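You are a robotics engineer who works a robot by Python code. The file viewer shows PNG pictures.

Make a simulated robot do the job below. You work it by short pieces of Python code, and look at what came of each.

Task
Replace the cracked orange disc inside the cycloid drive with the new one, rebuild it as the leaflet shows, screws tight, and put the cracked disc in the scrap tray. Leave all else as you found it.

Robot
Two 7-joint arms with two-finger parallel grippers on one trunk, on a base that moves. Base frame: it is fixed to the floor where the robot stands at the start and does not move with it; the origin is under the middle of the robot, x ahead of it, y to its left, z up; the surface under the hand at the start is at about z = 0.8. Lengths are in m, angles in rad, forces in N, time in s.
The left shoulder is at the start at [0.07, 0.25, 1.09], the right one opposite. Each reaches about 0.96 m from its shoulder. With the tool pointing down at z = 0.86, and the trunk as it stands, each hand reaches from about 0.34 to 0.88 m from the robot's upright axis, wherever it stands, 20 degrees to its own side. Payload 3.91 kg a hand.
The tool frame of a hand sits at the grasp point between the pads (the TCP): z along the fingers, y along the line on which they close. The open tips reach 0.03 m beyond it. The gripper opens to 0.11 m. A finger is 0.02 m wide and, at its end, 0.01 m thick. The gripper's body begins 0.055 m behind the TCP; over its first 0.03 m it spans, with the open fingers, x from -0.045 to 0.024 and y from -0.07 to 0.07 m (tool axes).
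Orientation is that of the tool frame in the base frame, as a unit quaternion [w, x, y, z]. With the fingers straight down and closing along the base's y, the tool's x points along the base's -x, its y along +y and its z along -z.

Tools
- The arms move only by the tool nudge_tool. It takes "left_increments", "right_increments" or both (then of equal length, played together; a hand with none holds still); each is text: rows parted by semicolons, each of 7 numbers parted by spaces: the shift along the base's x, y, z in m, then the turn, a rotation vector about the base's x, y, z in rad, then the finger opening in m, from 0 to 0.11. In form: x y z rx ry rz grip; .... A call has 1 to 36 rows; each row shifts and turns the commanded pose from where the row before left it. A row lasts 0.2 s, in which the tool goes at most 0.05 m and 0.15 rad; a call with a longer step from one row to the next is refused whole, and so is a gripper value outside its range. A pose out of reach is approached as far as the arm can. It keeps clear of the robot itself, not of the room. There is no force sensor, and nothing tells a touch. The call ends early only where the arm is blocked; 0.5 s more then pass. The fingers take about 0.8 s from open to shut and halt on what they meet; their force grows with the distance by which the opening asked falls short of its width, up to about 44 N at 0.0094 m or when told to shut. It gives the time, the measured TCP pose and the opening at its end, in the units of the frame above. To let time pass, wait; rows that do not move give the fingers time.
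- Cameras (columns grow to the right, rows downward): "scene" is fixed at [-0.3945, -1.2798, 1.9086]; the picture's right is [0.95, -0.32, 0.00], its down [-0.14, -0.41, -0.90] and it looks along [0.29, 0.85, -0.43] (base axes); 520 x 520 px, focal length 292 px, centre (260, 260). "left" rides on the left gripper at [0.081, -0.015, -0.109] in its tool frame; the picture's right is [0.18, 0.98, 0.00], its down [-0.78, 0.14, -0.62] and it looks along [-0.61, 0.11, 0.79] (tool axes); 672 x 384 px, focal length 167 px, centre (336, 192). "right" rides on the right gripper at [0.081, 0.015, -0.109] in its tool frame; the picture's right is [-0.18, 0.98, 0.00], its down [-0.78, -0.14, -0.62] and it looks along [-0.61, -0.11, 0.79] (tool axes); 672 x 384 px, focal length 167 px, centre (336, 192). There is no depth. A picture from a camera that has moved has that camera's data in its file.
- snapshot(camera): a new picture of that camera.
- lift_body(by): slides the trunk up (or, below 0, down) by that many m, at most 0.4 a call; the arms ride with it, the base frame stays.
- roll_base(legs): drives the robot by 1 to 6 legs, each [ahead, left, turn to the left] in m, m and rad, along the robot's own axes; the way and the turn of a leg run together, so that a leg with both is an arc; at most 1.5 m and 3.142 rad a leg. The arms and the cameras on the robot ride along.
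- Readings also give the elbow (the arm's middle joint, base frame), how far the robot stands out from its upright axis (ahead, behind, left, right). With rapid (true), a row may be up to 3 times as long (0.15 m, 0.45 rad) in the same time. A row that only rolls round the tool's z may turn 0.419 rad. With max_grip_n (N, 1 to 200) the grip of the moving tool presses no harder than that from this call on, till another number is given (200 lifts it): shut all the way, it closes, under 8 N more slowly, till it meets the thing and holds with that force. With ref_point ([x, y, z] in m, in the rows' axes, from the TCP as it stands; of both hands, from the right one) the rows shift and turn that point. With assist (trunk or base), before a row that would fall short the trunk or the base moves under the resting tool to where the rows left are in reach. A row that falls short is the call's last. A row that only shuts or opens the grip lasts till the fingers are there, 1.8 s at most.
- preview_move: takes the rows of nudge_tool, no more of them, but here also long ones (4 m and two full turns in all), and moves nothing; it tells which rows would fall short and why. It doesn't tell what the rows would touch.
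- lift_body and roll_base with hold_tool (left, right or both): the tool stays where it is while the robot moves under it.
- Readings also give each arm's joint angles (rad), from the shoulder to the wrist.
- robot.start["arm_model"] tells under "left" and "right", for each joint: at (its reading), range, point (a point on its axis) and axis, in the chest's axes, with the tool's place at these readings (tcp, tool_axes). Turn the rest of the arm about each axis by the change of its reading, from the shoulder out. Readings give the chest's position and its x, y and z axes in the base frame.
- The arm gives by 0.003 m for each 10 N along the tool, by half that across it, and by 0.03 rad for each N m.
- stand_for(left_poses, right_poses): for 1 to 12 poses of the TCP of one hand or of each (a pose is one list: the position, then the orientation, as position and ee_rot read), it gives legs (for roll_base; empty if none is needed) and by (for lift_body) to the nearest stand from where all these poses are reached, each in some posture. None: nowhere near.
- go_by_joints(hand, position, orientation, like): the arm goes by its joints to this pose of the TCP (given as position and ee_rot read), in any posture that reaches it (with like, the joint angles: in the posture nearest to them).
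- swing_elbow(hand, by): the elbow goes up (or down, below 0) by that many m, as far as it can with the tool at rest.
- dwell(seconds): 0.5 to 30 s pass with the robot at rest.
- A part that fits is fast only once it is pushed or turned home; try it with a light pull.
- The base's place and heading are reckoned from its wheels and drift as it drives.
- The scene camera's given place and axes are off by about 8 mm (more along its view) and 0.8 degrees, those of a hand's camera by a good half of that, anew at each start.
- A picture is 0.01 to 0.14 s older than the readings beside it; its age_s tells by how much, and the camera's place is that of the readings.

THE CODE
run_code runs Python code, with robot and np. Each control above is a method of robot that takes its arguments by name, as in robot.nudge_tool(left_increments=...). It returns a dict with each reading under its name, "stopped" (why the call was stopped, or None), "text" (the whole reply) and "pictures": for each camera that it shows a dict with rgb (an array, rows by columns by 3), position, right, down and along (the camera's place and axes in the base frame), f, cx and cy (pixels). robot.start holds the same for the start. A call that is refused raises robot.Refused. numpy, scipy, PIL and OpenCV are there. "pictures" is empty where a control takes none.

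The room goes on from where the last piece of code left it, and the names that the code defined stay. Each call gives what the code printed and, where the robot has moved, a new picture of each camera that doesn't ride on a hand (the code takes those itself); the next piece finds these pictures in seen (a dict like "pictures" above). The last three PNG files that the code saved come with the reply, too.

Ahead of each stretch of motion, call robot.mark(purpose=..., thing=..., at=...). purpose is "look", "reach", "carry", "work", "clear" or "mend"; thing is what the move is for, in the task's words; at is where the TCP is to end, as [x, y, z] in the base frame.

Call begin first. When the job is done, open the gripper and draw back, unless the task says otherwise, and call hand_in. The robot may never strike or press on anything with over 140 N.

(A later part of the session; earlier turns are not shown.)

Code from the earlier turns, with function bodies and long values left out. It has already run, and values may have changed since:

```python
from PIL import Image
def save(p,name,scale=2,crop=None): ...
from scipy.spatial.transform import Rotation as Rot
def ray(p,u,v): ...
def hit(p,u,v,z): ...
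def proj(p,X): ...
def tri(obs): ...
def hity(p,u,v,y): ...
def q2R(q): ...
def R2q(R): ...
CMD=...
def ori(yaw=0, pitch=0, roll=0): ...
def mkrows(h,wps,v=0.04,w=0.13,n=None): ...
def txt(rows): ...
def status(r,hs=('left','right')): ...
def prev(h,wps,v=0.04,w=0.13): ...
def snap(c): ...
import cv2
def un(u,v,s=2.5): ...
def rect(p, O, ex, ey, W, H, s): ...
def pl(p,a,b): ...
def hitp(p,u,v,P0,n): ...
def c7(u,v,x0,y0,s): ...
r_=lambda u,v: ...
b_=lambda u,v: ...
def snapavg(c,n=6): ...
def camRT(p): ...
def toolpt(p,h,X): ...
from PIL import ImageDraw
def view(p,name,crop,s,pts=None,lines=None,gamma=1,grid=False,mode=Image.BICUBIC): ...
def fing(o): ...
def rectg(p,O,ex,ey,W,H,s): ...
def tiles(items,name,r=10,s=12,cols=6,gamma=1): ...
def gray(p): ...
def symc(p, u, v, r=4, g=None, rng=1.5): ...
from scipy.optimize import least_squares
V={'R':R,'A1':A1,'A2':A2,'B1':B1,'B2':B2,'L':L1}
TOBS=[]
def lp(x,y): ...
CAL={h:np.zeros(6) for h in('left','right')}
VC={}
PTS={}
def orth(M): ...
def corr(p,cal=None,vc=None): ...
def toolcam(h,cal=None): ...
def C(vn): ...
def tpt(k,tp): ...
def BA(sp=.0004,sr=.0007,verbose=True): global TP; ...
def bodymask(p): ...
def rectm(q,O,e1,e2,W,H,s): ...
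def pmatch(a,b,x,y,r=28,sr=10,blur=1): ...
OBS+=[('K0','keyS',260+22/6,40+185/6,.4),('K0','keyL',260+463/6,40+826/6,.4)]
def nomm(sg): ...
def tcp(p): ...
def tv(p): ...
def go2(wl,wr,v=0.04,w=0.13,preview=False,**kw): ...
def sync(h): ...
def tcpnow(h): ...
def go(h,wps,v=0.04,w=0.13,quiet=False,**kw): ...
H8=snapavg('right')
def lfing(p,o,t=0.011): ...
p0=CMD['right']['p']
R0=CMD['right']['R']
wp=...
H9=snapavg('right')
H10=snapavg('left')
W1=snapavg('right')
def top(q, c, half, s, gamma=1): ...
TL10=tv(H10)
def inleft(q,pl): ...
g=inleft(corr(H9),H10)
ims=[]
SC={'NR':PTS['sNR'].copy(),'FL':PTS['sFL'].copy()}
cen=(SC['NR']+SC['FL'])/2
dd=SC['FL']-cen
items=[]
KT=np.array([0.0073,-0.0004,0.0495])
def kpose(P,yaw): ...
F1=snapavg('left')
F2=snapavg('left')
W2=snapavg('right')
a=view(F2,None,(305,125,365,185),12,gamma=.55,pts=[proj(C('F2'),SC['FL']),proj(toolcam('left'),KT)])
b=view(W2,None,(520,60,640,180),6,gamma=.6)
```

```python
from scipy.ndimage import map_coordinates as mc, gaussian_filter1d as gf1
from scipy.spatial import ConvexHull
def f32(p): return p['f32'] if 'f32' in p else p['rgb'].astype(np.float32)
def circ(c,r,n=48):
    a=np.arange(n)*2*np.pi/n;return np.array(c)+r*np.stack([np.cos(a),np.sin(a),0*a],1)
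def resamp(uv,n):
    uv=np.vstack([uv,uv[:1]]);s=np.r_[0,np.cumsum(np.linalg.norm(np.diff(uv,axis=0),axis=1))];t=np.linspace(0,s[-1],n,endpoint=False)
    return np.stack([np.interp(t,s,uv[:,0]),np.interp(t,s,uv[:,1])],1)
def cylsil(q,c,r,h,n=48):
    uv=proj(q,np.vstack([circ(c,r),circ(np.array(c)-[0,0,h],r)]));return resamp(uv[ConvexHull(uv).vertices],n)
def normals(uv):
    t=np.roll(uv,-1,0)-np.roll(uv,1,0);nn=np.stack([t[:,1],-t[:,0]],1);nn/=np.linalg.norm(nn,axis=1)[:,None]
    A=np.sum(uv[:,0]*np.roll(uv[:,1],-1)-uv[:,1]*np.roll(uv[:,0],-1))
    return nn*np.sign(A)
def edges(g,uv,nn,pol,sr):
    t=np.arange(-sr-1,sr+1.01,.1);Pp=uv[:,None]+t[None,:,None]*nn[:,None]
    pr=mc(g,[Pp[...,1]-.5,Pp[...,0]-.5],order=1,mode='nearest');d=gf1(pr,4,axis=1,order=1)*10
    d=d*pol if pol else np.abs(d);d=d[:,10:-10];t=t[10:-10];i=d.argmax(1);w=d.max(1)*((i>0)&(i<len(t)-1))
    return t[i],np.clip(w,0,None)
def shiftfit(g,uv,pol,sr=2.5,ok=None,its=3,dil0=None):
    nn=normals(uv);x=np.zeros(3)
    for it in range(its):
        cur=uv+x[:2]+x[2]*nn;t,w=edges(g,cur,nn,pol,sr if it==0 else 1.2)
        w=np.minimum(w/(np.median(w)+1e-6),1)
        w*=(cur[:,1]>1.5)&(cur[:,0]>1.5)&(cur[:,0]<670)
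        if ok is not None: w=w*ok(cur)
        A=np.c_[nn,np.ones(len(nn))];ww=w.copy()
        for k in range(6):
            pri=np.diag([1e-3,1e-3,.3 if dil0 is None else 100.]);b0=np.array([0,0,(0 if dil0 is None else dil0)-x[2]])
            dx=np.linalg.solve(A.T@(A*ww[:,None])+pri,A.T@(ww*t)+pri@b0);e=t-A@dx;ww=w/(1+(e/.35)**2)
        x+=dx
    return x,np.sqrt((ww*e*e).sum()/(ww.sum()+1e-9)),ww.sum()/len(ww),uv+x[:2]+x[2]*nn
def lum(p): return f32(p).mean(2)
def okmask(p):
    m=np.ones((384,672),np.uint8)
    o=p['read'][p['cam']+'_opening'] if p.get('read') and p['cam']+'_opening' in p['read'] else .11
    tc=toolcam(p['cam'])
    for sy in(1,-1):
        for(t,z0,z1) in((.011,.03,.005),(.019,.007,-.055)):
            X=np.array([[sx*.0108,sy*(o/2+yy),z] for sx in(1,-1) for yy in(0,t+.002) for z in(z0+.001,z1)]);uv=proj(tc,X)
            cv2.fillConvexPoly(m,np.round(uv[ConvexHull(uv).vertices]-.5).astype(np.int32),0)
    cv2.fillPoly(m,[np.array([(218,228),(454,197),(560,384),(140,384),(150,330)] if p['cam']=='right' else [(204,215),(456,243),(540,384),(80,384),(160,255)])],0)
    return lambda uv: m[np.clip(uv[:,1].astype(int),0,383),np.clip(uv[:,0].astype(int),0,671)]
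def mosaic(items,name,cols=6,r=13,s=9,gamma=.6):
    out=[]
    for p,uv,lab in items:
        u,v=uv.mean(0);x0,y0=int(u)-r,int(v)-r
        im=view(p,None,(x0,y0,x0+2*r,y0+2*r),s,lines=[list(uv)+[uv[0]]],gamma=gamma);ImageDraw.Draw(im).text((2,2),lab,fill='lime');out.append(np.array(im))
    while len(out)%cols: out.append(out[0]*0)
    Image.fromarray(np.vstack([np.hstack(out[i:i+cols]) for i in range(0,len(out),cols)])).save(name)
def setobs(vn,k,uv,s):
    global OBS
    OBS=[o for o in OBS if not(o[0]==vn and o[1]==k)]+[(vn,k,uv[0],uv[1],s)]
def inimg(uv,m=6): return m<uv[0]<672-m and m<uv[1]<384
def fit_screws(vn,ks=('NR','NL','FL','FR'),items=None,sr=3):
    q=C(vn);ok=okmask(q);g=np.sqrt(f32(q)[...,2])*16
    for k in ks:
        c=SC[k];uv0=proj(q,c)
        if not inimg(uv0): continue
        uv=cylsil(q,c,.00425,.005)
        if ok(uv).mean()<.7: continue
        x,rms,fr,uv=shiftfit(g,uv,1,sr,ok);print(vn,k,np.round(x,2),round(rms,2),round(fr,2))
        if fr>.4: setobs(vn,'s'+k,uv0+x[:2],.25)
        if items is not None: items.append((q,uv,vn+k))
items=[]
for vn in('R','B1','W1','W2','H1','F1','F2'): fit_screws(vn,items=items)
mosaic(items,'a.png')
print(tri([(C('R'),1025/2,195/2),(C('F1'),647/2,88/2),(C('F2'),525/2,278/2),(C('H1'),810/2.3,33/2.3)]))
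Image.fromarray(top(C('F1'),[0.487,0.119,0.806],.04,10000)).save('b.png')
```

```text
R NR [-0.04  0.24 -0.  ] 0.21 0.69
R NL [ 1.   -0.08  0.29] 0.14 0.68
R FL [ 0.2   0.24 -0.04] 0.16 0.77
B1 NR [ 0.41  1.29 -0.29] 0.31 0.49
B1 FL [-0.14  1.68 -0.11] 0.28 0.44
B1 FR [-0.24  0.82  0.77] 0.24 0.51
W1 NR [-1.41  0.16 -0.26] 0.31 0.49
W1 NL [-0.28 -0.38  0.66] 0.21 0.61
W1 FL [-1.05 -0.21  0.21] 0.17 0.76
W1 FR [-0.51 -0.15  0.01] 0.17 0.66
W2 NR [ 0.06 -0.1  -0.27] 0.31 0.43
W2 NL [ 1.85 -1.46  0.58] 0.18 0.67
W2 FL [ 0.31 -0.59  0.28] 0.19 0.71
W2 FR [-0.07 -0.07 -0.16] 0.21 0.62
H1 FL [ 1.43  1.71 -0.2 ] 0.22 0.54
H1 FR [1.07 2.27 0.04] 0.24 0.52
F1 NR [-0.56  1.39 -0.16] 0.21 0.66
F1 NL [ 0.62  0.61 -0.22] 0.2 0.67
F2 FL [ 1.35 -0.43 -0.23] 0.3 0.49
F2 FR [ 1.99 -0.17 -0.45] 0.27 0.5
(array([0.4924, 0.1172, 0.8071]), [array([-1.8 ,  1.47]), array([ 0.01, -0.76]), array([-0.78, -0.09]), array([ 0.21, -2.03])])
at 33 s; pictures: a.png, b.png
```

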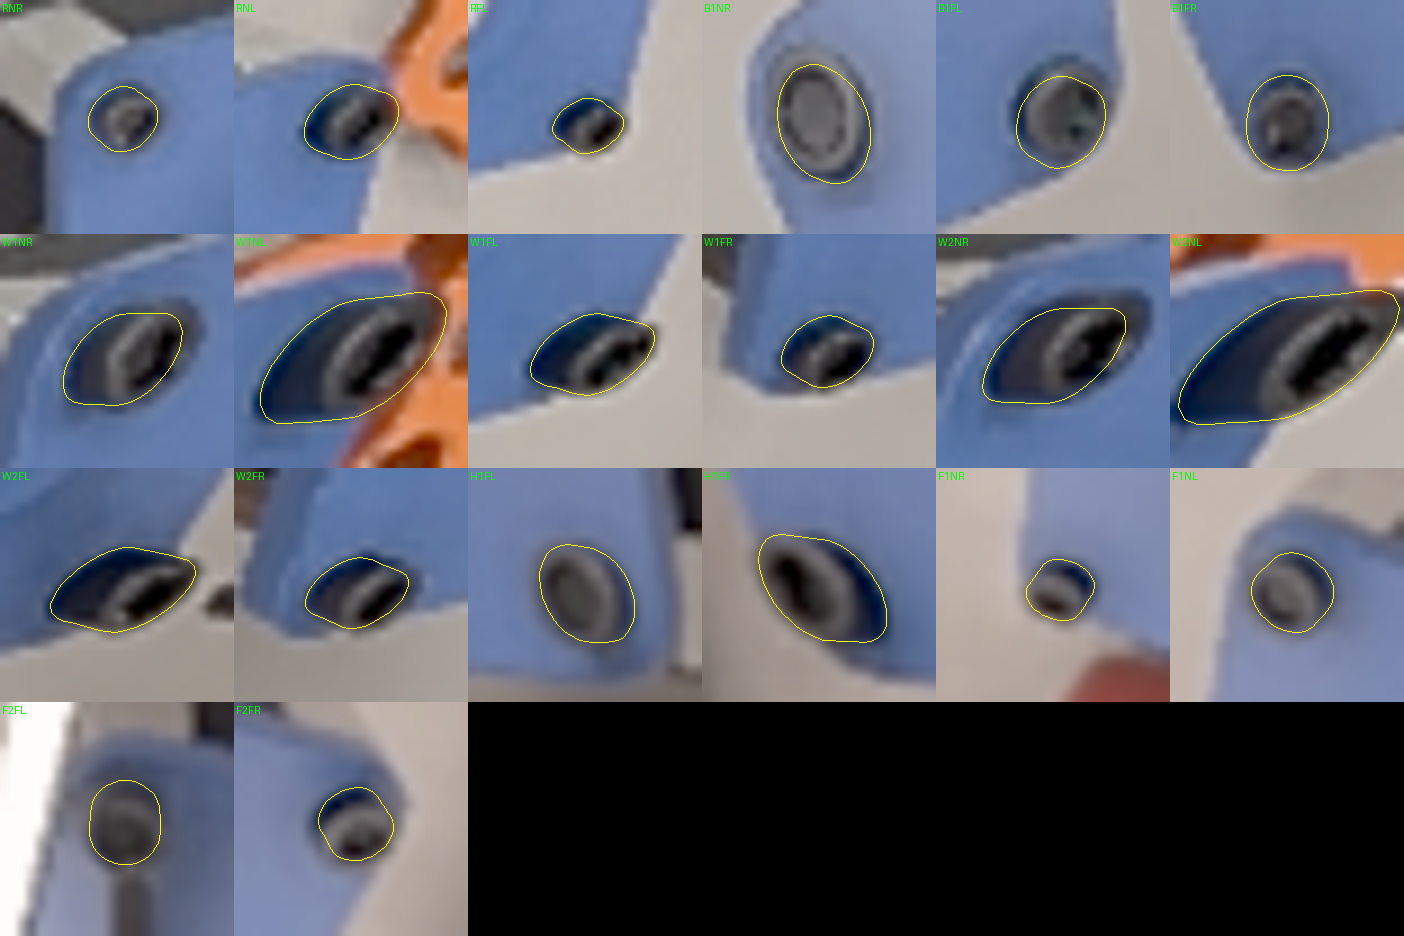

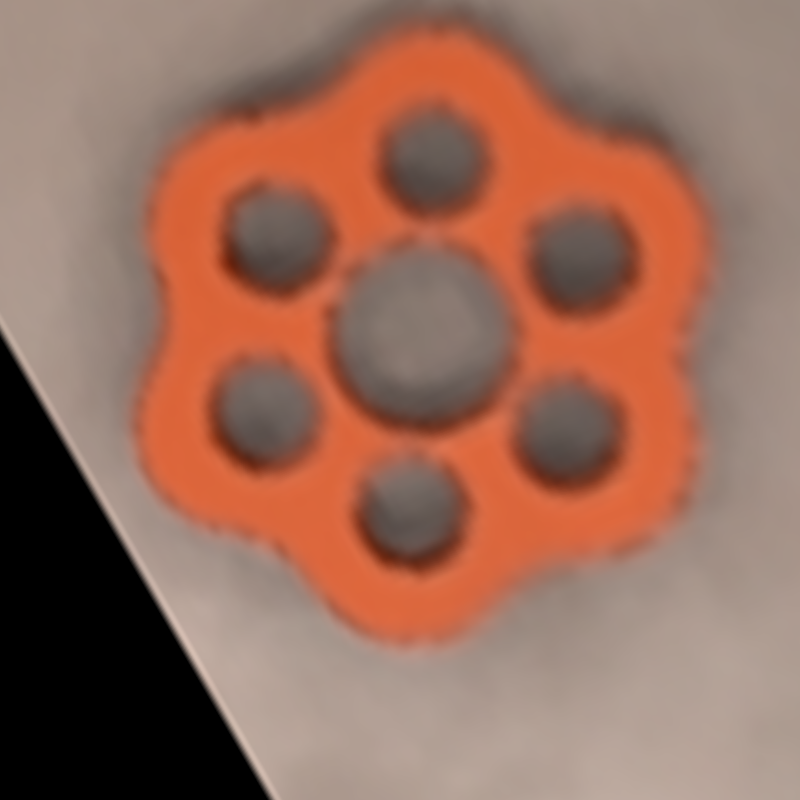

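```python
OBS=[o for o in OBS if o[1] not in('sNR','sNL','sFL','sFR','shaft')]
PR={}  # name -> [value, prior mean, prior sd]
def par(k,v,sd): v=np.atleast_1d(np.array(v,float));PR[k]=[v.copy(),v.copy(),np.broadcast_to(sd,v.shape).astype(float)]
for h in CAL: par('cal'+h,np.zeros(6),[.003]*3+[.006]*3);PR['cal'+h][0]=CAL[h].copy()
par('tp',[.024,.025,.046,-.065,.01,.001,.03],[.01,.01,.01,.01,.0005,.001,.0007])
par('drv',[.5175,-.0212,np.radians(5.8)],[.01,.01,.1])
par('cov',[.894,.0455,.007,.003],[.005,.003,.003,.002])
par('boss',[.903,.018],[.005,.003])
par('disc',[.4935,.1165,np.radians(-4),.806,.0175,.0055,.0095],[.01,.01,.2,.01,.002,.002,.002])
par('dil',np.zeros(4),.3)
def PV(): return {k:v[0] for k,v in PR.items()}
def rz(a): return np.array([[np.cos(a),-np.sin(a),0],[np.sin(a),np.cos(a),0],[0,0,1]])
def rsq(a,rc,n=14,m=5):
    P_=[];N=[]
    for k in range(4):
        s=np.linspace(-1,1,n+2)[1:-1]*(a-rc);th=np.linspace(0,np.pi/2,m)
        p=np.vstack([np.c_[np.full(n,a),s,0*s],np.c_[a-rc+rc*np.cos(th),a-rc+rc*np.sin(th),0*th]])
        nn=np.vstack([np.tile([1,0,0],(n,1)),np.c_[np.cos(th),np.sin(th),0*th]])
        P_.append(p@rz(k*np.pi/2).T);N.append(nn@rz(k*np.pi/2).T)
    return np.vstack(P_),np.vstack(N)
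# a contour model gives 3D points, outward normals and a use flag for camera position pc
def m_cover(x,pc):
    z,a,rc,t=x['cov'];p,nn=rsq(a,rc);M=rz(x['drv'][2]);p=p@M.T+[*x['drv'][:2],z];nn=nn@M.T
    face=((pc-p)*nn).sum(1)>0;p[:,2]-=t*face;return p,nn,np.ones(len(p),bool)
def m_boss(x,pc):
    z,r=x['boss'];nn=circ([0,0,0],1,40);p=nn*r+[*x['drv'][:2],z];d=pc-p;face=(d*nn).sum(1)/d[:,2]>.2;return p,nn,face
def m_disc(x,pc):
    cx,cy,a,z,Rh,rh,rb=x['disc'];u=circ([0,0,0],1,12);ub=circ([0,0,0],1,24);c=np.array([cx,cy,z])
    p=np.vstack([c+ub*rb]+[c+rz(a+k*np.pi/3)@[Rh,0,0]+u*rh for k in range(6)]);return p,-np.vstack([ub]+[u]*6),np.ones(len(p),bool)
MOD={'cover':(m_cover,lambda a:(a[...,2]-a[...,0])/(a.sum(2)+120)*600,-1,0),'boss':(m_boss,lambda a:a.mean(2),-1,None),'disc':(m_disc,lambda a:a[...,0]-a[...,2],-1,1)}
EDG={};USE={}
def detect(vn,mn,sr=2.5,minw=4):
    q=C(vn);fn,ch,pol,_=MOD[mn];p,nn,use=fn(PV(),q['position']);uv=proj(q,p)
    tg=proj(q,p+np.cross([0,0,1],nn)*1e-4)-uv;n2=np.c_[tg[:,1],-tg[:,0]];n2/=np.linalg.norm(n2,axis=1)[:,None]
    n2*=np.sign(((proj(q,p+nn*1e-4)-uv)*n2).sum(1))[:,None]
    t,w=edges(ch(f32(q)),uv,n2,pol,sr)
    ok=use&(w>minw)&(uv[:,1]>2)&(uv[:,0]>2)&(uv[:,0]<670)&(okmask(q)(uv)>0)
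    if ok.any(): ok&=w>.4*np.median(w[ok])
    idx=np.where(ok)[0]
    if len(idx)>=6: EDG[(vn,mn)]=(idx,(uv+t[:,None]*n2)[idx],n2[idx])
    else: EDG.pop((vn,mn),None)
SP,SR=.0004,.0005
def BA2(views=None,free=None,verbose=True,se=.5):
    from collections import Counter
    cnt=Counter(o[1] for o in OBS);obs=[o for o in OBS if cnt[o[1]]>1] if views is None else []
    eds={k:v for k,v in EDG.items() if views is None or k[0] in views}
    vs=sorted(set(o[0] for o in obs)|set(k[0] for k in eds))
    for v in vs:
        if 'v'+v not in PR: par('v'+v,np.zeros(6),1)
        PR['v'+v][2]=np.array([SP]*3+[SR]*3)
    ps=sorted(set(o[1] for o in obs));pi={k:i for i,k in enumerate(ps)}
    grp={v:(np.array([pi[o[1]] for o in obs if o[0]==v]),np.array([o[2:5] for o in obs if o[0]==v])) for v in set(o[0] for o in obs)}
    keys=[k for k in PR if (k[0]!='v' and (free is None or k in free)) or (k[0]=='v' and k[1:] in vs)]
    sl={};i=0
    for k in keys: sl[k]=slice(i,i+len(PR[k][0]));i+=len(PR[k][0])
    def res(z,split=False):
        x=PV();x.update({k:z[sl[k]] for k in keys});out={}
        Q={v:corr(V[v],x['cal'+V[v]['cam']],x['v'+v]) for v in vs}
        if ps:
            A=np.zeros((len(ps),3,3));b=np.zeros((len(ps),3))
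            for v,(idx,uv) in grp.items():
                q=Q[v];d=q['along']+np.outer((uv[:,0]-336)/q['f'],q['right'])+np.outer((uv[:,1]-192)/q['f'],q['down']);d/=np.linalg.norm(d,axis=1)[:,None]
                w=np.array([1/((PTS[ps[j]]-q['position'])@q['along'])**2 if ps[j] in PTS else 20 for j in idx]) if not split and False else WG[v]
                M=(np.eye(3)-d[:,:,None]*d[:,None])*w[:,None,None];np.add.at(A,idx,M);np.add.at(b,idx,M@q['position'])
            X=np.linalg.solve(A,b[...,None])[...,0]
            for v,(idx,uv) in grp.items(): out[v+':p']=((proj(Q[v],X[idx])-uv[:,:2])/uv[:,2:]).ravel()
            if split: PTS.update({k:X[pi[k]] for k in ps})
        for (v,mn),(idx,e,n2) in eds.items():
            p=MOD[mn][0](x,np.array(V[v]['position']))[0][idx];di=MOD[mn][3]
            dl=0 if di is None else x['dil'][di*2+(V[v]['cam']=='left')]
            out[v+':'+mn]=(((proj(Q[v],p)-e)*n2).sum(1)+dl)/se
        if views is None:
            tc={h:toolcam(h,x['cal'+h]) for h in CAL}
            out['tool']=np.concatenate([(proj(tc[h],tpt(k,x['tp']))-[u,v])/s for h,k,u,v,s in TOBS])
        if split: return out
        e=np.concatenate(list(out.values()));e=np.sign(e)*np.sqrt(2.25*np.log1p(e*e/2.25))
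        return np.r_[e,np.concatenate([(z[sl[k]]-PR[k][1])/PR[k][2] for k in keys])]
    WG={v:np.array([1/np.sum((PTS[ps[j]]-V[v]['position'])**2) if ps[j] in PTS else 20 for j in idx])/uv[:,2]**2 for v,(idx,uv) in grp.items()}
    o=least_squares(res,np.concatenate([PR[k][0] for k in keys]),x_scale=1e-3,max_nfev=15);z=o.x
    for k in keys: PR[k][0]=z[sl[k]].copy()
    for h in CAL: CAL[h]=PR['cal'+h][0]
    for v in vs: VC[v]=PR['v'+v][0]
    out=res(z,True)
    if verbose:
        sd=np.sqrt(np.diag(np.linalg.inv(o.jac.T@o.jac)));print('cost',o.cost,len(o.fun))
        for k in keys: print(k,np.round(z[sl[k]]*1e3,2),'' if k[0]=='v' else np.round(sd[sl[k]]*1e3,2))
        print({k:(len(e),round(float(np.median(np.abs(e))),2)) for k,e in out.items()})
for vn in('R','B1','W1','W2','H1','F1','F2'): USE[vn]=['cover','boss']
for vn in('R','H1','F1','F2'): USE[vn].append('disc')
# rack holes in the new views
for vn in('W1','W2','F1','F2'):
    for k in('rack1','rack2','rack3'):
        uv=proj(C(vn),PTS[k])
        if inimg(uv): 
            c=symc(V[vn],*uv,r=4 if vn[0]=='W' else 3);print(vn,k,c-uv);setobs(vn,k,c,.3)
for it,sr in enumerate((4,2.5,1.5)):
    for vn in USE:
        for mn in USE[vn]: detect(vn,mn,sr)
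    BA2(verbose=it==2)
def showfit(vn,crop,s,name=None):
    q=C(vn);pts=np.vstack([proj(q,MOD[mn][0](PV(),q['position'])[0][EDG[(vn,mn)][0]]) for mn in USE[vn] if (vn,mn) in EDG])
    im=view(q,None,crop,s,gamma=.7);d=ImageDraw.Draw(im)
    for u,v in pts: x,y=(u-crop[0])*s,(v-crop[1])*s;d.ellipse([x-1,y-1,x+1,y+1],fill='yellow')
    if name: im.save(name)
    return np.array(im)
Image.fromarray(np.hstack([showfit('W1',(460,10,620,160),5),showfit('F1',(230,0,390,210),5)[:750]])).save('a.png')
```

```text
W1 rack1 [ 0.5104 -0.3156]
W1 rack2 [ 0.5746 -0.328 ]
W1 rack3 [ 0.1998 -0.3556]
W2 rack1 [ 0.9914 -0.9636]
W2 rack2 [ 1.0933 -0.9772]
W2 rack3 [ 0.9513 -1.3338]
F1 rack1 [ 1.6349 -2.4291]
F1 rack2 [ 1.7687 -2.3825]
F1 rack3 [ 1.4148 -4.1364]
F2 rack1 [ 0.9763 -0.7522]
F2 rack2 [ 1.7797 -0.5291]
F2 rack3 [ 1.9027 -0.7592]
cost 256.97841093780426 1249
calleft [ 3.62 -4.36  3.28 -4.13 -4.24 -1.19] [0.2  0.39 0.53 1.11 0.89 0.85]
calright [ -1.05   1.94  -0.98 -10.62   1.27   3.5 ] [0.22 0.38 0.53 1.31 0.95 0.89]
tp [ 26.3   24.69  44.98 -66.52   9.86   1.49  29.64] [0.78 0.34 0.61 0.8  0.2  0.25 0.55]
drv [517.95 -21.9  101.95] [0.24 0.23 1.79]
cov [895.14  46.2    8.01   7.71] [0.66 0.17 0.34 0.33]
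boss [903.72  21.56] [0.69 0.2 ]
disc [492.82 117.07 -63.19 809.17  17.44   5.53   9.41] [0.27 0.31 3.45 0.81 0.07 0.15 0.16]
dil [-177.18 -148.22  448.29  461.64] [149.1  150.62 100.52 124.74]
vA1 [ 0.12  0.03  0.    0.04 -0.04  0.02] 
vA2 [-0.3  -0.08  0.12 -0.07  0.08  0.03] 
vB1 [-0.08 -0.14 -0.77  0.09  0.09 -0.17] 
vB2 [-0.1  -0.12  0.37 -0.18  0.06 -0.07] 
vF1 [ 0.09 -0.24 -0.25 -0.28  0.32  0.34] 
vF2 [ 0.08  0.77  0.5   0.19 -0.1  -0.74] 
vH1 [-0.58 -0.08  0.29 -0.26  0.29  0.12] 
vK0 [-0.17 -0.31 -0.07 -0.06  0.05 -0.02] 
vL [ 0.44  0.45 -0.39  0.6  -0.24  0.35] 
vR [ 0.02 -0.21 -0.79 -0.06  0.15 -0.47] 
vW1 [ 0.11  0.16  0.79  0.23 -0.27  0.34] 
vW2 [ 0.37 -0.24  0.18 -0.07 -0.27  0.14] 
{'F1:p': (6, 4.1), 'B2:p': (40, 0.15), 'F2:p': (6, 2.02), 'A1:p': (66, 0.05), 'A2:p': (120, 0.05), 'B1:p': (22, 0.16), 'L:p': (24, 0.49), 'R:p': (6, 1.48), 'W1:p': (6, 1.3), 'K0:p': (4, 0.42), 'W2:p': (6, 2.69), 'R:cover': (51, 0.43), 'R:boss': (15, 0.4), 'R:disc': (96, 0.32), 'B1:cover': (59, 0.26), 'W1:cover': (66, 0.38), 'W1:boss': (17, 0.42), 'W2:cover': (67, 0.65), 'W2:boss': (17, 0.77), 'H1:cover': (33, 0.58), 'H1:disc': (77, 0.27), 'F1:cover': (49, 0.64), 'F1:boss': (14, 0.73), 'F1:disc': (96, 0.3), 'F2:cover': (32, 0.49), 'F2:boss': (8, 0.51), 'F2:disc': (96, 0.45), 'H1:boss': (7, 1.28), 'tool': (32, 0.31)}
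at 33 s; pictures: a.png
```

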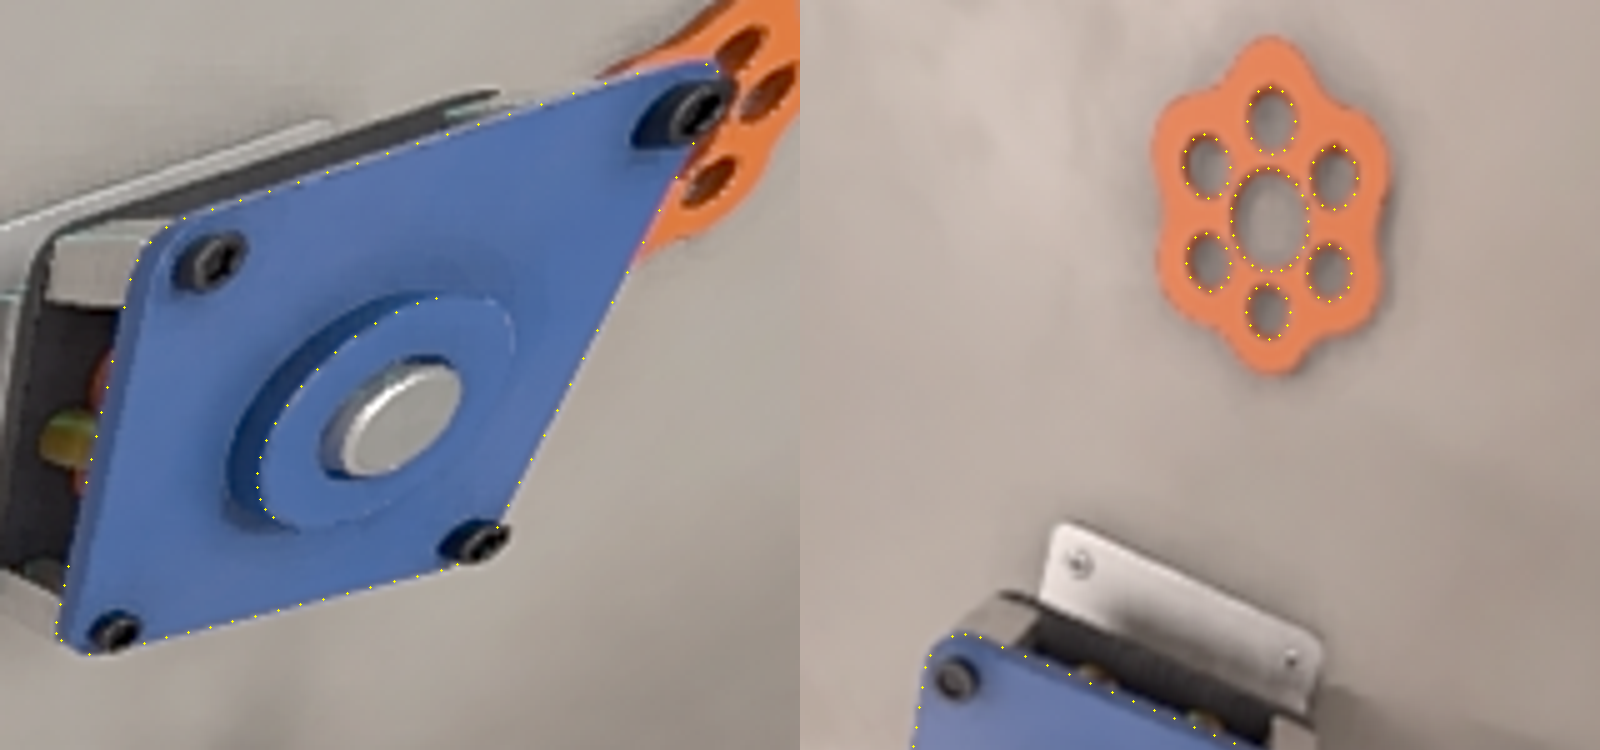

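```python
def proj(p,X):
    d=np.array(X)-p['position'];z=d@p['along'];a=(d@p['right'])/z;b=(d@p['down'])/z
    s=p['f']*(1+p.get('k1',0)*np.minimum(a*a+b*b,8))
    return np.stack([p['cx']+s*a,p['cy']+s*b],-1)
def undist(p,u,v):
    a0=(u-p['cx'])/p['f'];b0=(v-p['cy'])/p['f'];a,b=a0,b0
    for i in range(6): s=1+p.get('k1',0)*(a*a+b*b);a,b=a0/s,b0/s
    return a,b
def ray(p,u,v):
    a,b=undist(p,u,v);d=np.array(p['along'])+np.array(p['right'])*a+np.array(p['down'])*b;return d/np.linalg.norm(d)
def corr(p,cal=None,vc=None):
    cal=CAL[p['cam']] if cal is None else cal
    Rc,pc=camRT(p);Rc=orth(Rc);pc=pc+Rc@cal[:3];Rc=Rc@Rot.from_rotvec(cal[3:6]).as_matrix()
    if vc is not None: pc=pc+vc[:3];Rc=Rot.from_rotvec(vc[3:]).as_matrix()@Rc
    q=dict(p);q.update(position=pc,right=Rc[:,0],down=Rc[:,1],along=Rc[:,2],f=167.1*(1+cal[6]),k1=cal[7],cx=336+cal[8]*167,cy=192+cal[9]*167);return q
for h in CAL:
    c=np.r_[CAL[h][:6],0,0,0,0];par('cal'+h,np.zeros(10),[.003]*3+[.006]*3+[.01,.01,.01,.01]);PR['cal'+h][0]=c;CAL[h]=c
import inspect,re
OBS=[(o[0],o[1]+'B',*o[2:]) if o[1] in('rack1','rack2','rack3') and o[0] in('W1','W2','F1','F2') else o for o in OBS]
def BA2(views=None,free=None,verbose=True,se=.5):
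    from collections import Counter
    cnt=Counter(o[1] for o in OBS);obs=[o for o in OBS if cnt[o[1]]>1] if views is None else []
    eds={k:v for k,v in EDG.items() if views is None or k[0] in views}
    vs=sorted(set(o[0] for o in obs)|set(k[0] for k in eds))
    for v in vs:
        if 'v'+v not in PR: par('v'+v,np.zeros(6),1)
        PR['v'+v][2]=np.array([SP]*3+[SR]*3)
    ps=sorted(set(o[1] for o in obs));pi={k:i for i,k in enumerate(ps)}
    grp={v:(np.array([pi[o[1]] for o in obs if o[0]==v]),np.array([o[2:5] for o in obs if o[0]==v])) for v in set(o[0] for o in obs)}
    keys=[k for k in PR if (k[0]!='v' and (free is None or k in free)) or (k[0]=='v' and k[1:] in vs)]
    sl={};i=0
    for k in keys: sl[k]=slice(i,i+len(PR[k][0]));i+=len(PR[k][0])
    def res(z,split=False):
        x=PV();x.update({k:z[sl[k]] for k in keys});out={}
        Q={v:corr(V[v],x['cal'+V[v]['cam']],x['v'+v]) for v in vs}
        if ps:
            A=np.zeros((len(ps),3,3));b=np.zeros((len(ps),3))
            for v,(idx,uv) in grp.items():
                q=Q[v];a_,b_=undist(q,uv[:,0],uv[:,1]);d=q['along']+np.outer(a_,q['right'])+np.outer(b_,q['down']);d/=np.linalg.norm(d,axis=1)[:,None]
                M=(np.eye(3)-d[:,:,None]*d[:,None])*WG[v][:,None,None];np.add.at(A,idx,M);np.add.at(b,idx,M@q['position'])
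            X=np.linalg.solve(A,b[...,None])[...,0]
            for v,(idx,uv) in grp.items(): out[v+':p']=((proj(Q[v],X[idx])-uv[:,:2])/uv[:,2:]).ravel()
            if split: PTS.update({k:X[pi[k]] for k in ps})
        for (v,mn),(idx,e,n2) in eds.items():
            p=MOD[mn][0](x,np.array(V[v]['position']))[0][idx];di=MOD[mn][3]
            dl=0 if di is None else x['dil'][di*2+(V[v]['cam']=='left')]
            out[v+':'+mn]=(((proj(Q[v],p)-e)*n2).sum(1)+dl)/se
        if views is None:
            tc={h:toolcam(h,x['cal'+h]) for h in CAL}
            out['tool']=np.concatenate([(proj(tc[h],tpt(k,x['tp']))-[u,v])/s for h,k,u,v,s in TOBS])
        if split: return out
        e=np.concatenate(list(out.values()));e=np.sign(e)*np.sqrt(2.25*np.log1p(e*e/2.25))
        return np.r_[e,np.concatenate([(z[sl[k]]-PR[k][1])/PR[k][2] for k in keys])]
    WG={v:np.array([1/np.sum((PTS[ps[j]]-V[v]['position'])**2) if ps[j] in PTS else 20 for j in idx])/uv[:,2]**2 for v,(idx,uv) in grp.items()}
    o=least_squares(res,np.concatenate([PR[k][0] for k in keys]),x_scale=1e-3,max_nfev=15);z=o.x
    for k in keys: PR[k][0]=z[sl[k]].copy()
    for h in CAL: CAL[h]=PR['cal'+h][0]
    for v in vs: VC[v]=PR['v'+v][0]
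    out=res(z,True)
    if verbose:
        sd=np.sqrt(np.diag(np.linalg.inv(o.jac.T@o.jac)));print('cost',o.cost,len(o.fun))
        for k in keys: print(k,np.round(z[sl[k]]*1e3,2),'' if k[0]=='v' else np.round(sd[sl[k]]*1e3,2))
        if verbose>1 or views is None: print({k:(len(e),round(float(np.median(np.abs(e))),2)) for k,e in out.items()})
for it,sr in enumerate((2,1.5)):
    for vn in USE:
        for mn in USE[vn]: detect(vn,mn,sr)
    BA2(verbose=it==1)
print({k:v for k,v in PTS.items() if k[:4] in('rack','keyS','keyL')})
```

```text
cost 241.77863174491287 1266
calleft [ 4.84 -3.92  2.88  1.49 -3.76 -0.07  6.56  0.92  9.4  -2.31] [0.33 0.5  0.79 2.67 1.81 0.91 3.31 1.35 2.73 3.61]
calright [-1.99  2.01 -0.64 -6.05  0.52  3.32  0.02  0.77 -3.96 -2.13] [0.38 0.47 0.77 1.94 1.17 0.91 2.75 0.65 2.67 2.11]
tp [ 29.24  23.31  42.47 -68.59   9.85   1.37  29.88] [1.14 0.49 0.9  1.12 0.19 0.27 0.57]
drv [517.72 -22.05 100.9 ] [0.25 0.24 1.85]
cov [894.4   46.42   8.47   7.48] [0.71 0.19 0.35 0.37]
boss [903.12  21.47] [0.72 0.2 ]
disc [492.51 117.07 -65.14 808.53  17.46   5.58   9.47] [0.3  0.33 3.51 0.85 0.07 0.15 0.16]
dil [-281.89 -315.34  474.17  495.16] [167.   173.09 101.55 125.94]
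vA1 [ 0.33  0.04 -0.03  0.03 -0.09  0.07] 
vA2 [-0.36 -0.   -0.08 -0.13  0.08  0.06] 
vB1 [ 0.09 -0.   -0.79  0.01  0.03 -0.06] 
vB2 [ 0.01  0.    0.29 -0.11  0.06 -0.04] 
vF1 [ 0.19 -0.19 -0.49 -0.2   0.21  0.34] 
vF2 [ 0.03  0.17  0.37  0.15 -0.14 -0.45] 
vH1 [-0.67  0.22  0.37 -0.06  0.28 -0.05] 
vK0 [-0.23 -0.28 -0.06 -0.06  0.06 -0.03] 
vL [ 0.4   0.26 -0.06  0.26 -0.29  0.26] 
vR [ 0.07 -0.55 -0.42 -0.3   0.01 -0.19] 
vW1 [-0.03  0.57  0.55  0.41 -0.04 -0.09] 
vW2 [ 0.17 -0.23  0.35 -0.01 -0.16  0.09] 
{'F1:p': (6, 1.99), 'B2:p': (40, 0.16), 'F2:p': (6, 2.41), 'A1:p': (66, 0.05), 'A2:p': (120, 0.06), 'B1:p': (22, 0.09), 'L:p': (24, 0.35), 'R:p': (6, 0.18), 'W1:p': (6, 0.15), 'K0:p': (4, 0.33), 'W2:p': (6, 1.4), 'R:cover': (51, 0.35), 'R:boss': (15, 0.2), 'R:disc': (96, 0.37), 'B1:cover': (59, 0.28), 'W1:cover': (70, 0.48), 'W1:boss': (17, 0.41), 'W2:cover': (68, 0.67), 'W2:boss': (17, 0.77), 'H1:cover': (33, 0.59), 'H1:disc': (77, 0.22), 'F1:cover': (52, 0.68), 'F1:boss': (14, 0.69), 'F1:disc': (96, 0.24), 'F2:cover': (33, 0.38), 'F2:boss': (8, 0.32), 'F2:disc': (96, 0.39), 'H1:boss': (7, 1.14), 'tool': (32, 0.3)}
{'keyL': array([0.783, 0.052, 0.806]), 'keyS': array([0.6885, 0.0308, 0.8064]), 'rack1': array([ 0.4194, -0.242 ,  0.8067]), 'rack2': array([ 0.4161, -0.2099,  0.8068]), 'rack3': array([ 0.413 , -0.1775,  0.8074]), 'rack1B': array([ 0.4184, -0.2401,  0.8016]), 'rack2B': array([ 0.4155, -0.2078,  0.803 ]), 'rack3B': array([ 0.4117, -0.175 ,  0.8019])}
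at 33 s; pictures: none, as the robot has not moved
```

```python
for h in CAL: PR['cal'+h][2][6:]=1e-5;PR['cal'+h][0][6:]=0
OBS=[o for o in OBS if not(o[1].startswith('rack') and o[0] in('F1','F2'))]
SP,SR=.0005,.0005
for it,sr in enumerate((2,1.5)):
    for vn in USE:
        for mn in USE[vn]: detect(vn,mn,sr)
    BA2(verbose=it==1)
def scr(k,b=None,z=None):
    x=PV();b=SB if b is None else b;z=SZ if z is None else z
    s={'FL':(1,1),'FR':(1,-1),'NL':(-1,1),'NR':(-1,-1)}[k];return np.r_[x['drv'][:2],z]+rz(x['drv'][2])@[s[0]*b,s[1]*b,0]
SB=.0388;SZ=.8995
def topi(q,c,half,s,gamma=.6,circs=(),lab=None,cross=True):
    im=Image.fromarray(top(q,c,half,s,gamma));d=ImageDraw.Draw(im);m=half*s
    for cc in circs:
        r=cc if np.isscalar(cc) else cc[2];x,y=(m,m) if np.isscalar(cc) else (m-(cc[1]-c[1])*s,m-(cc[0]-c[0])*s)
        d.ellipse([x-r*s,y-r*s,x+r*s,y+r*s],outline='yellow')
    if cross: d.line([m-4,m,m+4,m],fill='lime');d.line([m,m-4,m,m+4],fill='lime')
    if lab: d.text((2,2),lab,fill='lime')
    return np.array(im)
def sheet(ims,name,cols):
    ims=list(ims);hh=max(i.shape[0] for i in ims);ww=max(i.shape[1] for i in ims)
    ims=[np.pad(i,((0,hh-i.shape[0]),(0,ww-i.shape[1]),(0,0))) for i in ims]
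    while len(ims)%cols: ims.append(ims[0]*0)
    Image.fromarray(np.vstack([np.hstack(ims[i:i+cols]) for i in range(0,len(ims),cols)])).save(name)
sheet([topi(C(vn),scr(k),.008,15000,circs=[.0045],lab=vn+k) for vn,k in[('B1','NR'),('B1','FL'),('B1','FR'),('H1','FL'),('H1','FR'),('F1','NL'),('F2','FL'),('F2','FR'),('W1','NR'),('W1','NL'),('W1','FL'),('W1','FR'),('W2','NR'),('W2','NL'),('W2','FL')]],'a.png',5)
```

```text
cost 213.86029198553186 1256
calleft [ 3.3  -3.96  3.55 -1.37 -3.06 -1.07  0.    0.    0.    0.  ] [0.22 0.41 0.58 1.21 1.03 0.91 0.01 0.01 0.01 0.01]
calright [-0.59  2.55 -0.79 -6.36 -0.99  2.98 -0.    0.   -0.   -0.  ] [0.25 0.42 0.58 1.53 1.14 0.96 0.01 0.01 0.01 0.01]
tp [ 25.09  25.04  45.62 -65.87   9.83   1.46  29.68] [0.82 0.36 0.65 0.84 0.19 0.26 0.57]
drv [517.92 -21.93 100.67] [0.28 0.26 1.86]
cov [894.91  46.36   8.34   7.79] [0.72 0.2  0.36 0.33]
boss [903.73  21.68] [0.74 0.2 ]
disc [492.54 117.24 -62.47 808.37  17.48   5.56   9.46] [0.31 0.37 3.47 0.88 0.07 0.15 0.16]
dil [-337.09 -201.14  466.51  476.9 ] [160.93 164.54 100.55 124.51]
vA1 [ 0.24  0.02 -0.02  0.02 -0.04  0.02] 
vA2 [-0.5  -0.04  0.17 -0.    0.08 -0.02] 
vB1 [ 0.09 -0.25 -0.99 -0.18 -0.06  0.21] 
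vB2 [-0.11 -0.07  0.07  0.01  0.06 -0.06] 
vF1 [-0.03 -0.36 -0.8   0.01  0.2   0.31] 
vF2 [ 0.16  0.74  0.72  0.21 -0.09 -0.35] 
vH1 [-0.47  0.1   0.24 -0.19  0.06 -0.06] 
vK0 [-0.36 -0.36 -0.16 -0.05  0.07 -0.02] 
vL [ 0.48  0.43 -0.22  0.31 -0.22  0.18] 
vR [ 0.2  -0.41 -0.27 -0.15 -0.03 -0.07] 
vW1 [-0.01  0.3   0.94  0.23 -0.05 -0.09] 
vW2 [ 0.31 -0.1   0.31  0.04 -0.13 -0.12] 
{'B2:p': (40, 0.18), 'A1:p': (66, 0.05), 'A2:p': (120, 0.05), 'B1:p': (22, 0.09), 'L:p': (24, 0.46), 'R:p': (6, 0.18), 'W1:p': (6, 0.02), 'K0:p': (4, 0.35), 'W2:p': (6, 0.04), 'R:cover': (52, 0.38), 'R:boss': (16, 0.3), 'R:disc': (96, 0.34), 'B1:cover': (59, 0.29), 'W1:cover': (69, 0.46), 'W1:boss': (17, 0.24), 'W2:cover': (70, 0.69), 'W2:boss': (17, 0.73), 'H1:cover': (33, 0.62), 'H1:disc': (77, 0.22), 'F1:cover': (52, 0.67), 'F1:boss': (14, 0.94), 'F1:disc': (96, 0.31), 'F2:cover': (32, 0.34), 'F2:boss': (8, 0.43), 'F2:disc': (96, 0.4), 'H1:boss': (7, 1.6), 'tool': (32, 0.28)}
at 33 s; pictures: a.png
```

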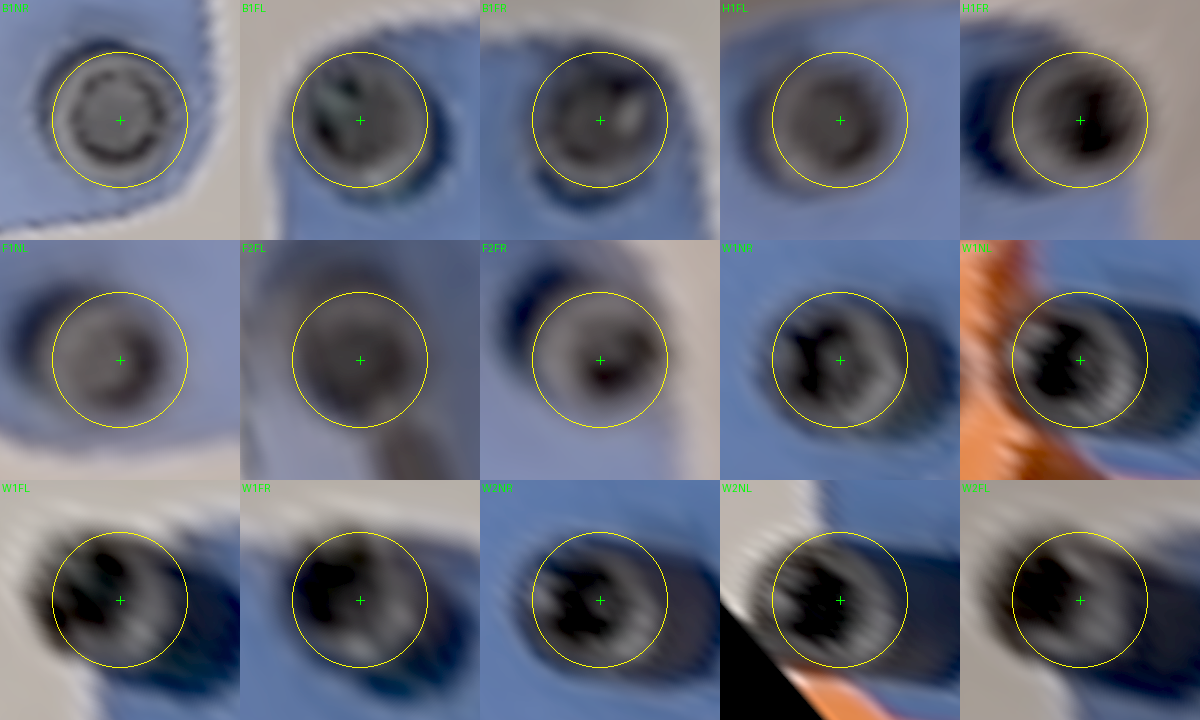

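```python
SB=.0387;SZ=.9003
def tcpc(vn):
    # tool pose, with this view's fitted correction
    t,Rt=tcp(V[vn]);vc=VC.get(vn,np.zeros(6));pc=np.array(V[vn]['position']);dR=Rot.from_rotvec(vc[3:])
    return pc+vc[:3]+dR.apply(t-pc),dR*Rt
def keyfit(q,tip,sr=3):
    uv=cylsil(q,np.array(tip)+[0,0,.03],.0022,.03,120);u0=proj(q,tip);u1=proj(q,np.array(tip)+[0,0,.012]);a=(u1-u0)
    ok=lambda c:((c-u0)@a/(a@a)<1)
    x,rms,fr,uvf=shiftfit(np.sqrt(lum(q))*16,uv,1,sr,ok,dil0=0.1)
    return u0+x[:2],rms,uvf[ok(uvf)]
for z in(.0485,.0495,.0505): print(hit(toolcam('left'),280+327/6,100+331/6,z))
t,Rt=tcpc('F2');tip=t+Rt.apply(KT);print(tip,tip-scr('FL'))
uv,rms,cont=keyfit(C('W2'),tip);print(uv,proj(C('W2'),tip),rms)
# the tip's ray in the left picture: silhouette apex is the +x edge of the tip
apex=(280+327.5/6,100+332/6)
def ktz(z): return hit(toolcam('left'),*apex,z)-[.0022,0,0]
KUV=proj(toolcam('left'),ktz(.0495));print(KUV)
X,e=tri([(C('F2'),*KUV),(C('W2'),*uv)]);print(X,e,'rel',X-scr('FL'),'in tool',Rt.inv().apply(X-t))
view(C('W2'),'a.png',(585,100,640,140),16,pts=[uv,proj(C('W2'),scr('FL'))],lines=[cont,cylsil(C('W2'),scr('FL'),.00425,.005)],gamma=.6)
```

```text
[ 0.0103 -0.0008  0.0485]
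[ 0.0098 -0.0008  0.0495]
[ 0.0094 -0.0007  0.0505]
[0.5497 0.019  0.9078] [-0.0028 -0.0015  0.0075]
[612.9005 122.1638] [611.5917 122.1928] 0.1209522393827986
[334.2039 157.3264]
[0.5499 0.0194 0.9082] [array([-0.18,  0.17]), array([-0.37,  0.19])] rel [-0.0027 -0.001   0.0079] in tool [ 0.0075 -0.0008  0.049 ]
at 33 s; pictures: a.png
```

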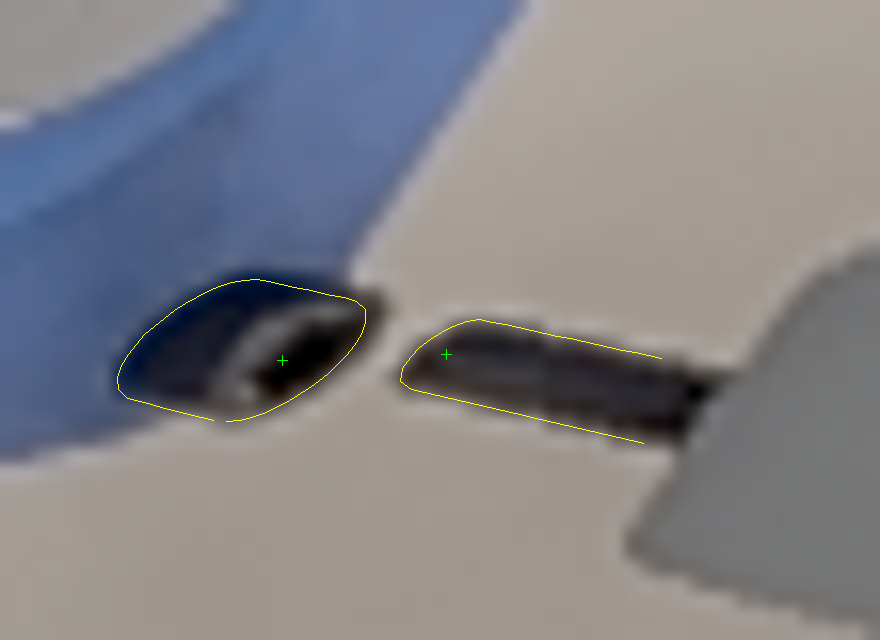

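```python
KT=np.array([.0075,-.0006,.0493])
NV=[0]
def look(h,models=('cover','boss'),n=4,name=None):
    NV[0]+=1;vn=name or h[0]+str(NV[0]);V[vn]=snapavg(h,n);USE[vn]=list(models)
    if models:
        for sr in(3,1.5):
            for mn in models: detect(vn,mn,sr)
            if any((vn,mn) in EDG for mn in models): BA2(views=[vn],free=[],verbose=False)
    return vn
def keyrel(k,show=True,name='a.png'):
    a=look('left');b=look('right')
    t,Rt=tcpc(a);tip=t+Rt.apply(KT)
    print(a,b,'vc',np.round(VC.get(a,np.zeros(6))*1e3,1),'tip-screw by left',np.round((tip-scr(k))*1e3,2))
    qa,qb=C(a),C(b);u0=proj(qb,scr(k)).astype(int)
    im1=view(qa,None,(314,138,354,178),14,gamma=.55,pts=[proj(qa,scr(k)),KUV],lines=[cylsil(qa,scr(k),.0045,.005)])
    im2=view(qb,None,(u0[0]-22,u0[1]-20,u0[0]+38,u0[1]+20),14,gamma=.6,pts=[proj(qb,scr(k)),proj(qb,tip)],lines=[cylsil(qb,scr(k),.0045,.005),cylsil(qb,tip+[0,0,.018],.0022,.018)])
    if show: Image.fromarray(np.hstack([im1,im2])).save(name)
    return tip-scr(k)
def rel(h,d,**kw): return dict(p=CMD[h]['p']+np.array(d)/1000.,**kw)
go('left',[rel('left',[2.7,1.0,-6.0],n=2)])
d=keyrel('FL')
```

```text
left t=33.7 tcp [0.5453 0.0178 0.9518] err [-2.4 -2.7  2.5] rot [-0.25  0.11  0.08] open 0.0043 q [ 1.58  0.37 -1.44  1.74  1.6  -1.7  -1.59] elb z 1.0938
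l1 r2 vc [-0.3  0.5  0.   0.1  0.1 -0. ] tip-screw by left [-0.37 -0.5   2.16]
at 34 s; pictures: scene, a.png
```

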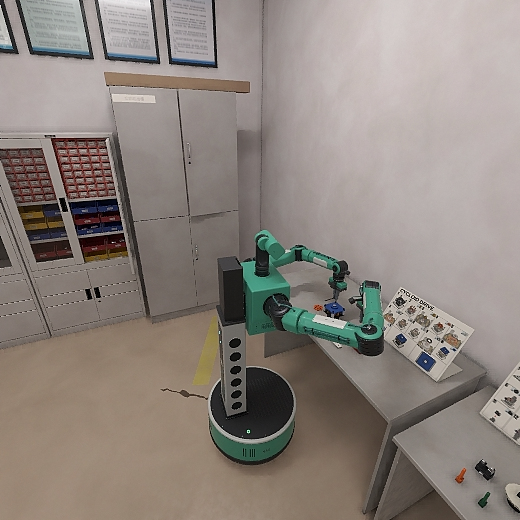

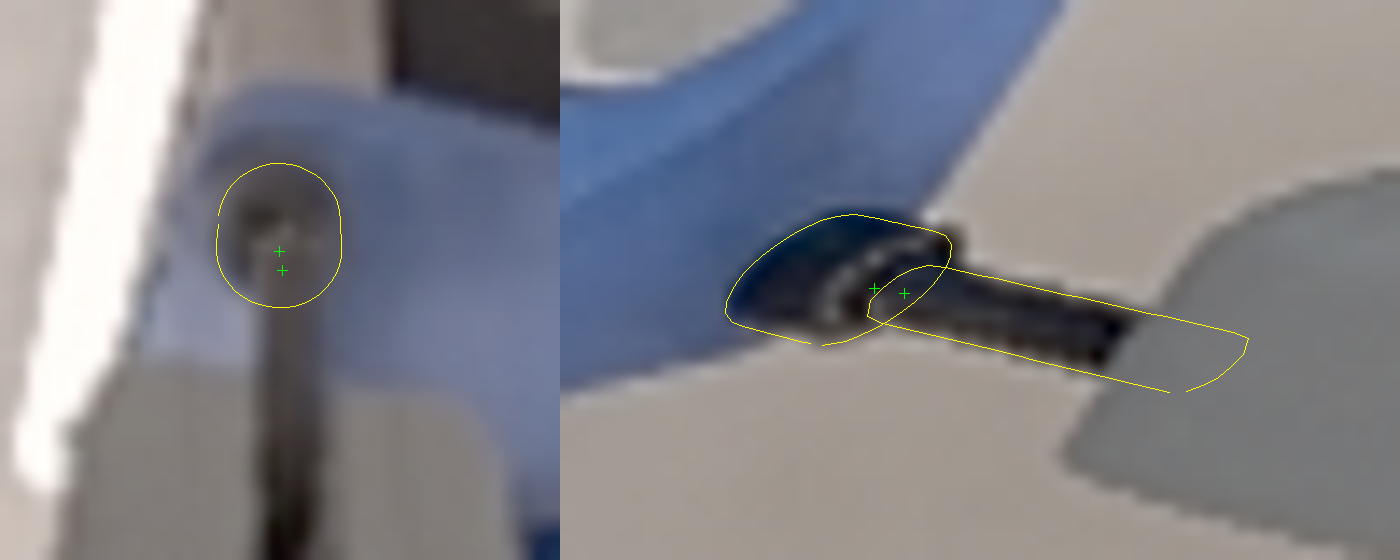

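```python
robot.mark(purpose='work',thing='cover screw (loosen)',at=list(CMD['left']['p']+[0,0,-.0055]))
go('left',[rel('left',[0.3,0.4,-5.8],n=3)])
d=keyrel('FL')
```

```text
left t=34.6 tcp [0.5439 0.0193 0.9464] err [-4.1 -1.6  2.9] rot [-0.17  0.15  0.18] open 0.0043 q [ 1.57  0.37 -1.44  1.74  1.59 -1.7  -1.59] elb z 1.0906
l3 r4 vc [ 0.1 -0.4  0.2 -0.1  0.  -0. ] tip-screw by left [-1.39  0.21 -3.04]
at 35 s; pictures: scene, a.png
```

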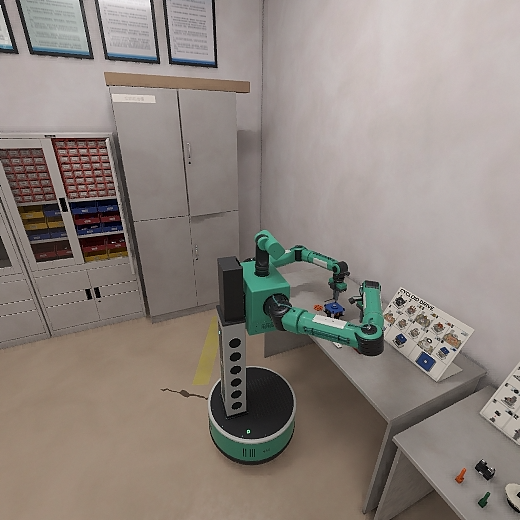

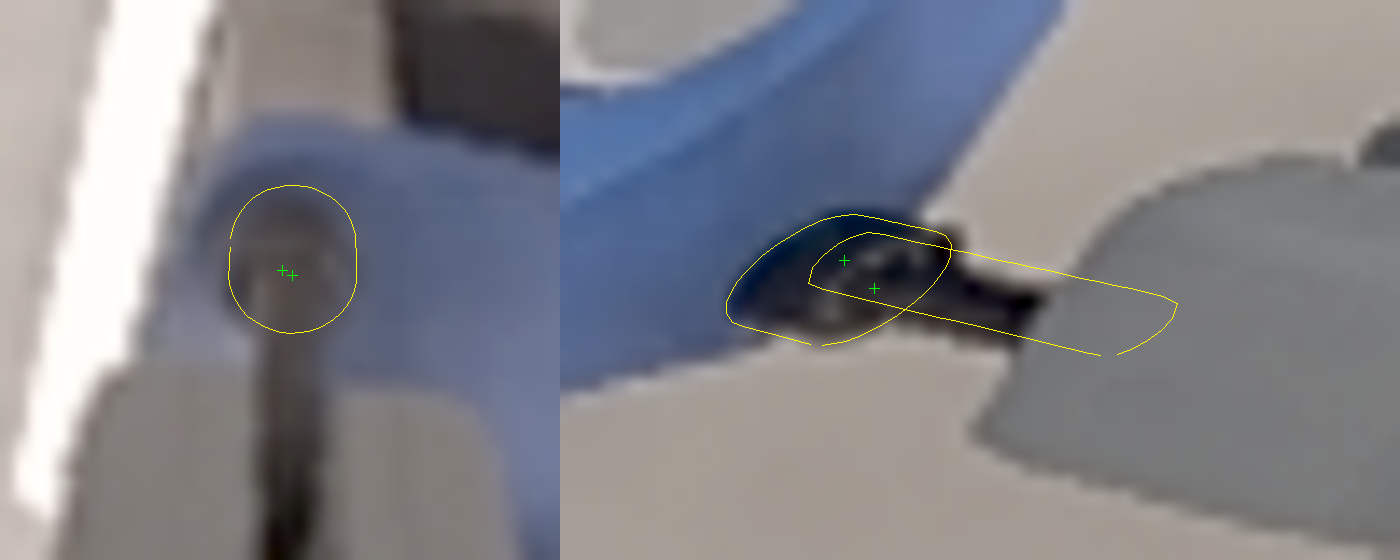

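```python
def arc(h,deg,off=(0,0,0),dz=0,step=8.0):
    p,R_=CMD[h]['p'],CMD[h]['R'];c=p+R_.apply(off);k=int(np.ceil(abs(deg)/step-1e-9));out=[]
    for i in range(1,k+1):
        Ri=Rot.from_euler('z',deg*i/k,degrees=True)*R_;out.append(dict(p=c-Ri.apply(off)+[0,0,dz*i/k],R=Ri,n=1))
    return out
go('left',arc('left',25,KT,step=5))
d=keyrel('FL')
S3=snapavg('right',2);view(S3,'b.png',(472,0,672,200),5,gamma=.7)
```

```text
left t=35.9 tcp [0.5467 0.0173 0.9463] err [-2.8 -0.8  2.9] rot [-0.03  0.4  -0.27] open 0.0043 q [ 1.56  0.36 -1.45  1.73  1.59 -1.69 -1.16] elb z 1.0934
l5 r6 vc [-0.4 -0.6  0.3 -0.1  0.1  0. ] tip-screw by left [-0.69  0.91 -2.97]
at 36 s; pictures: scene, a.png, b.png
```

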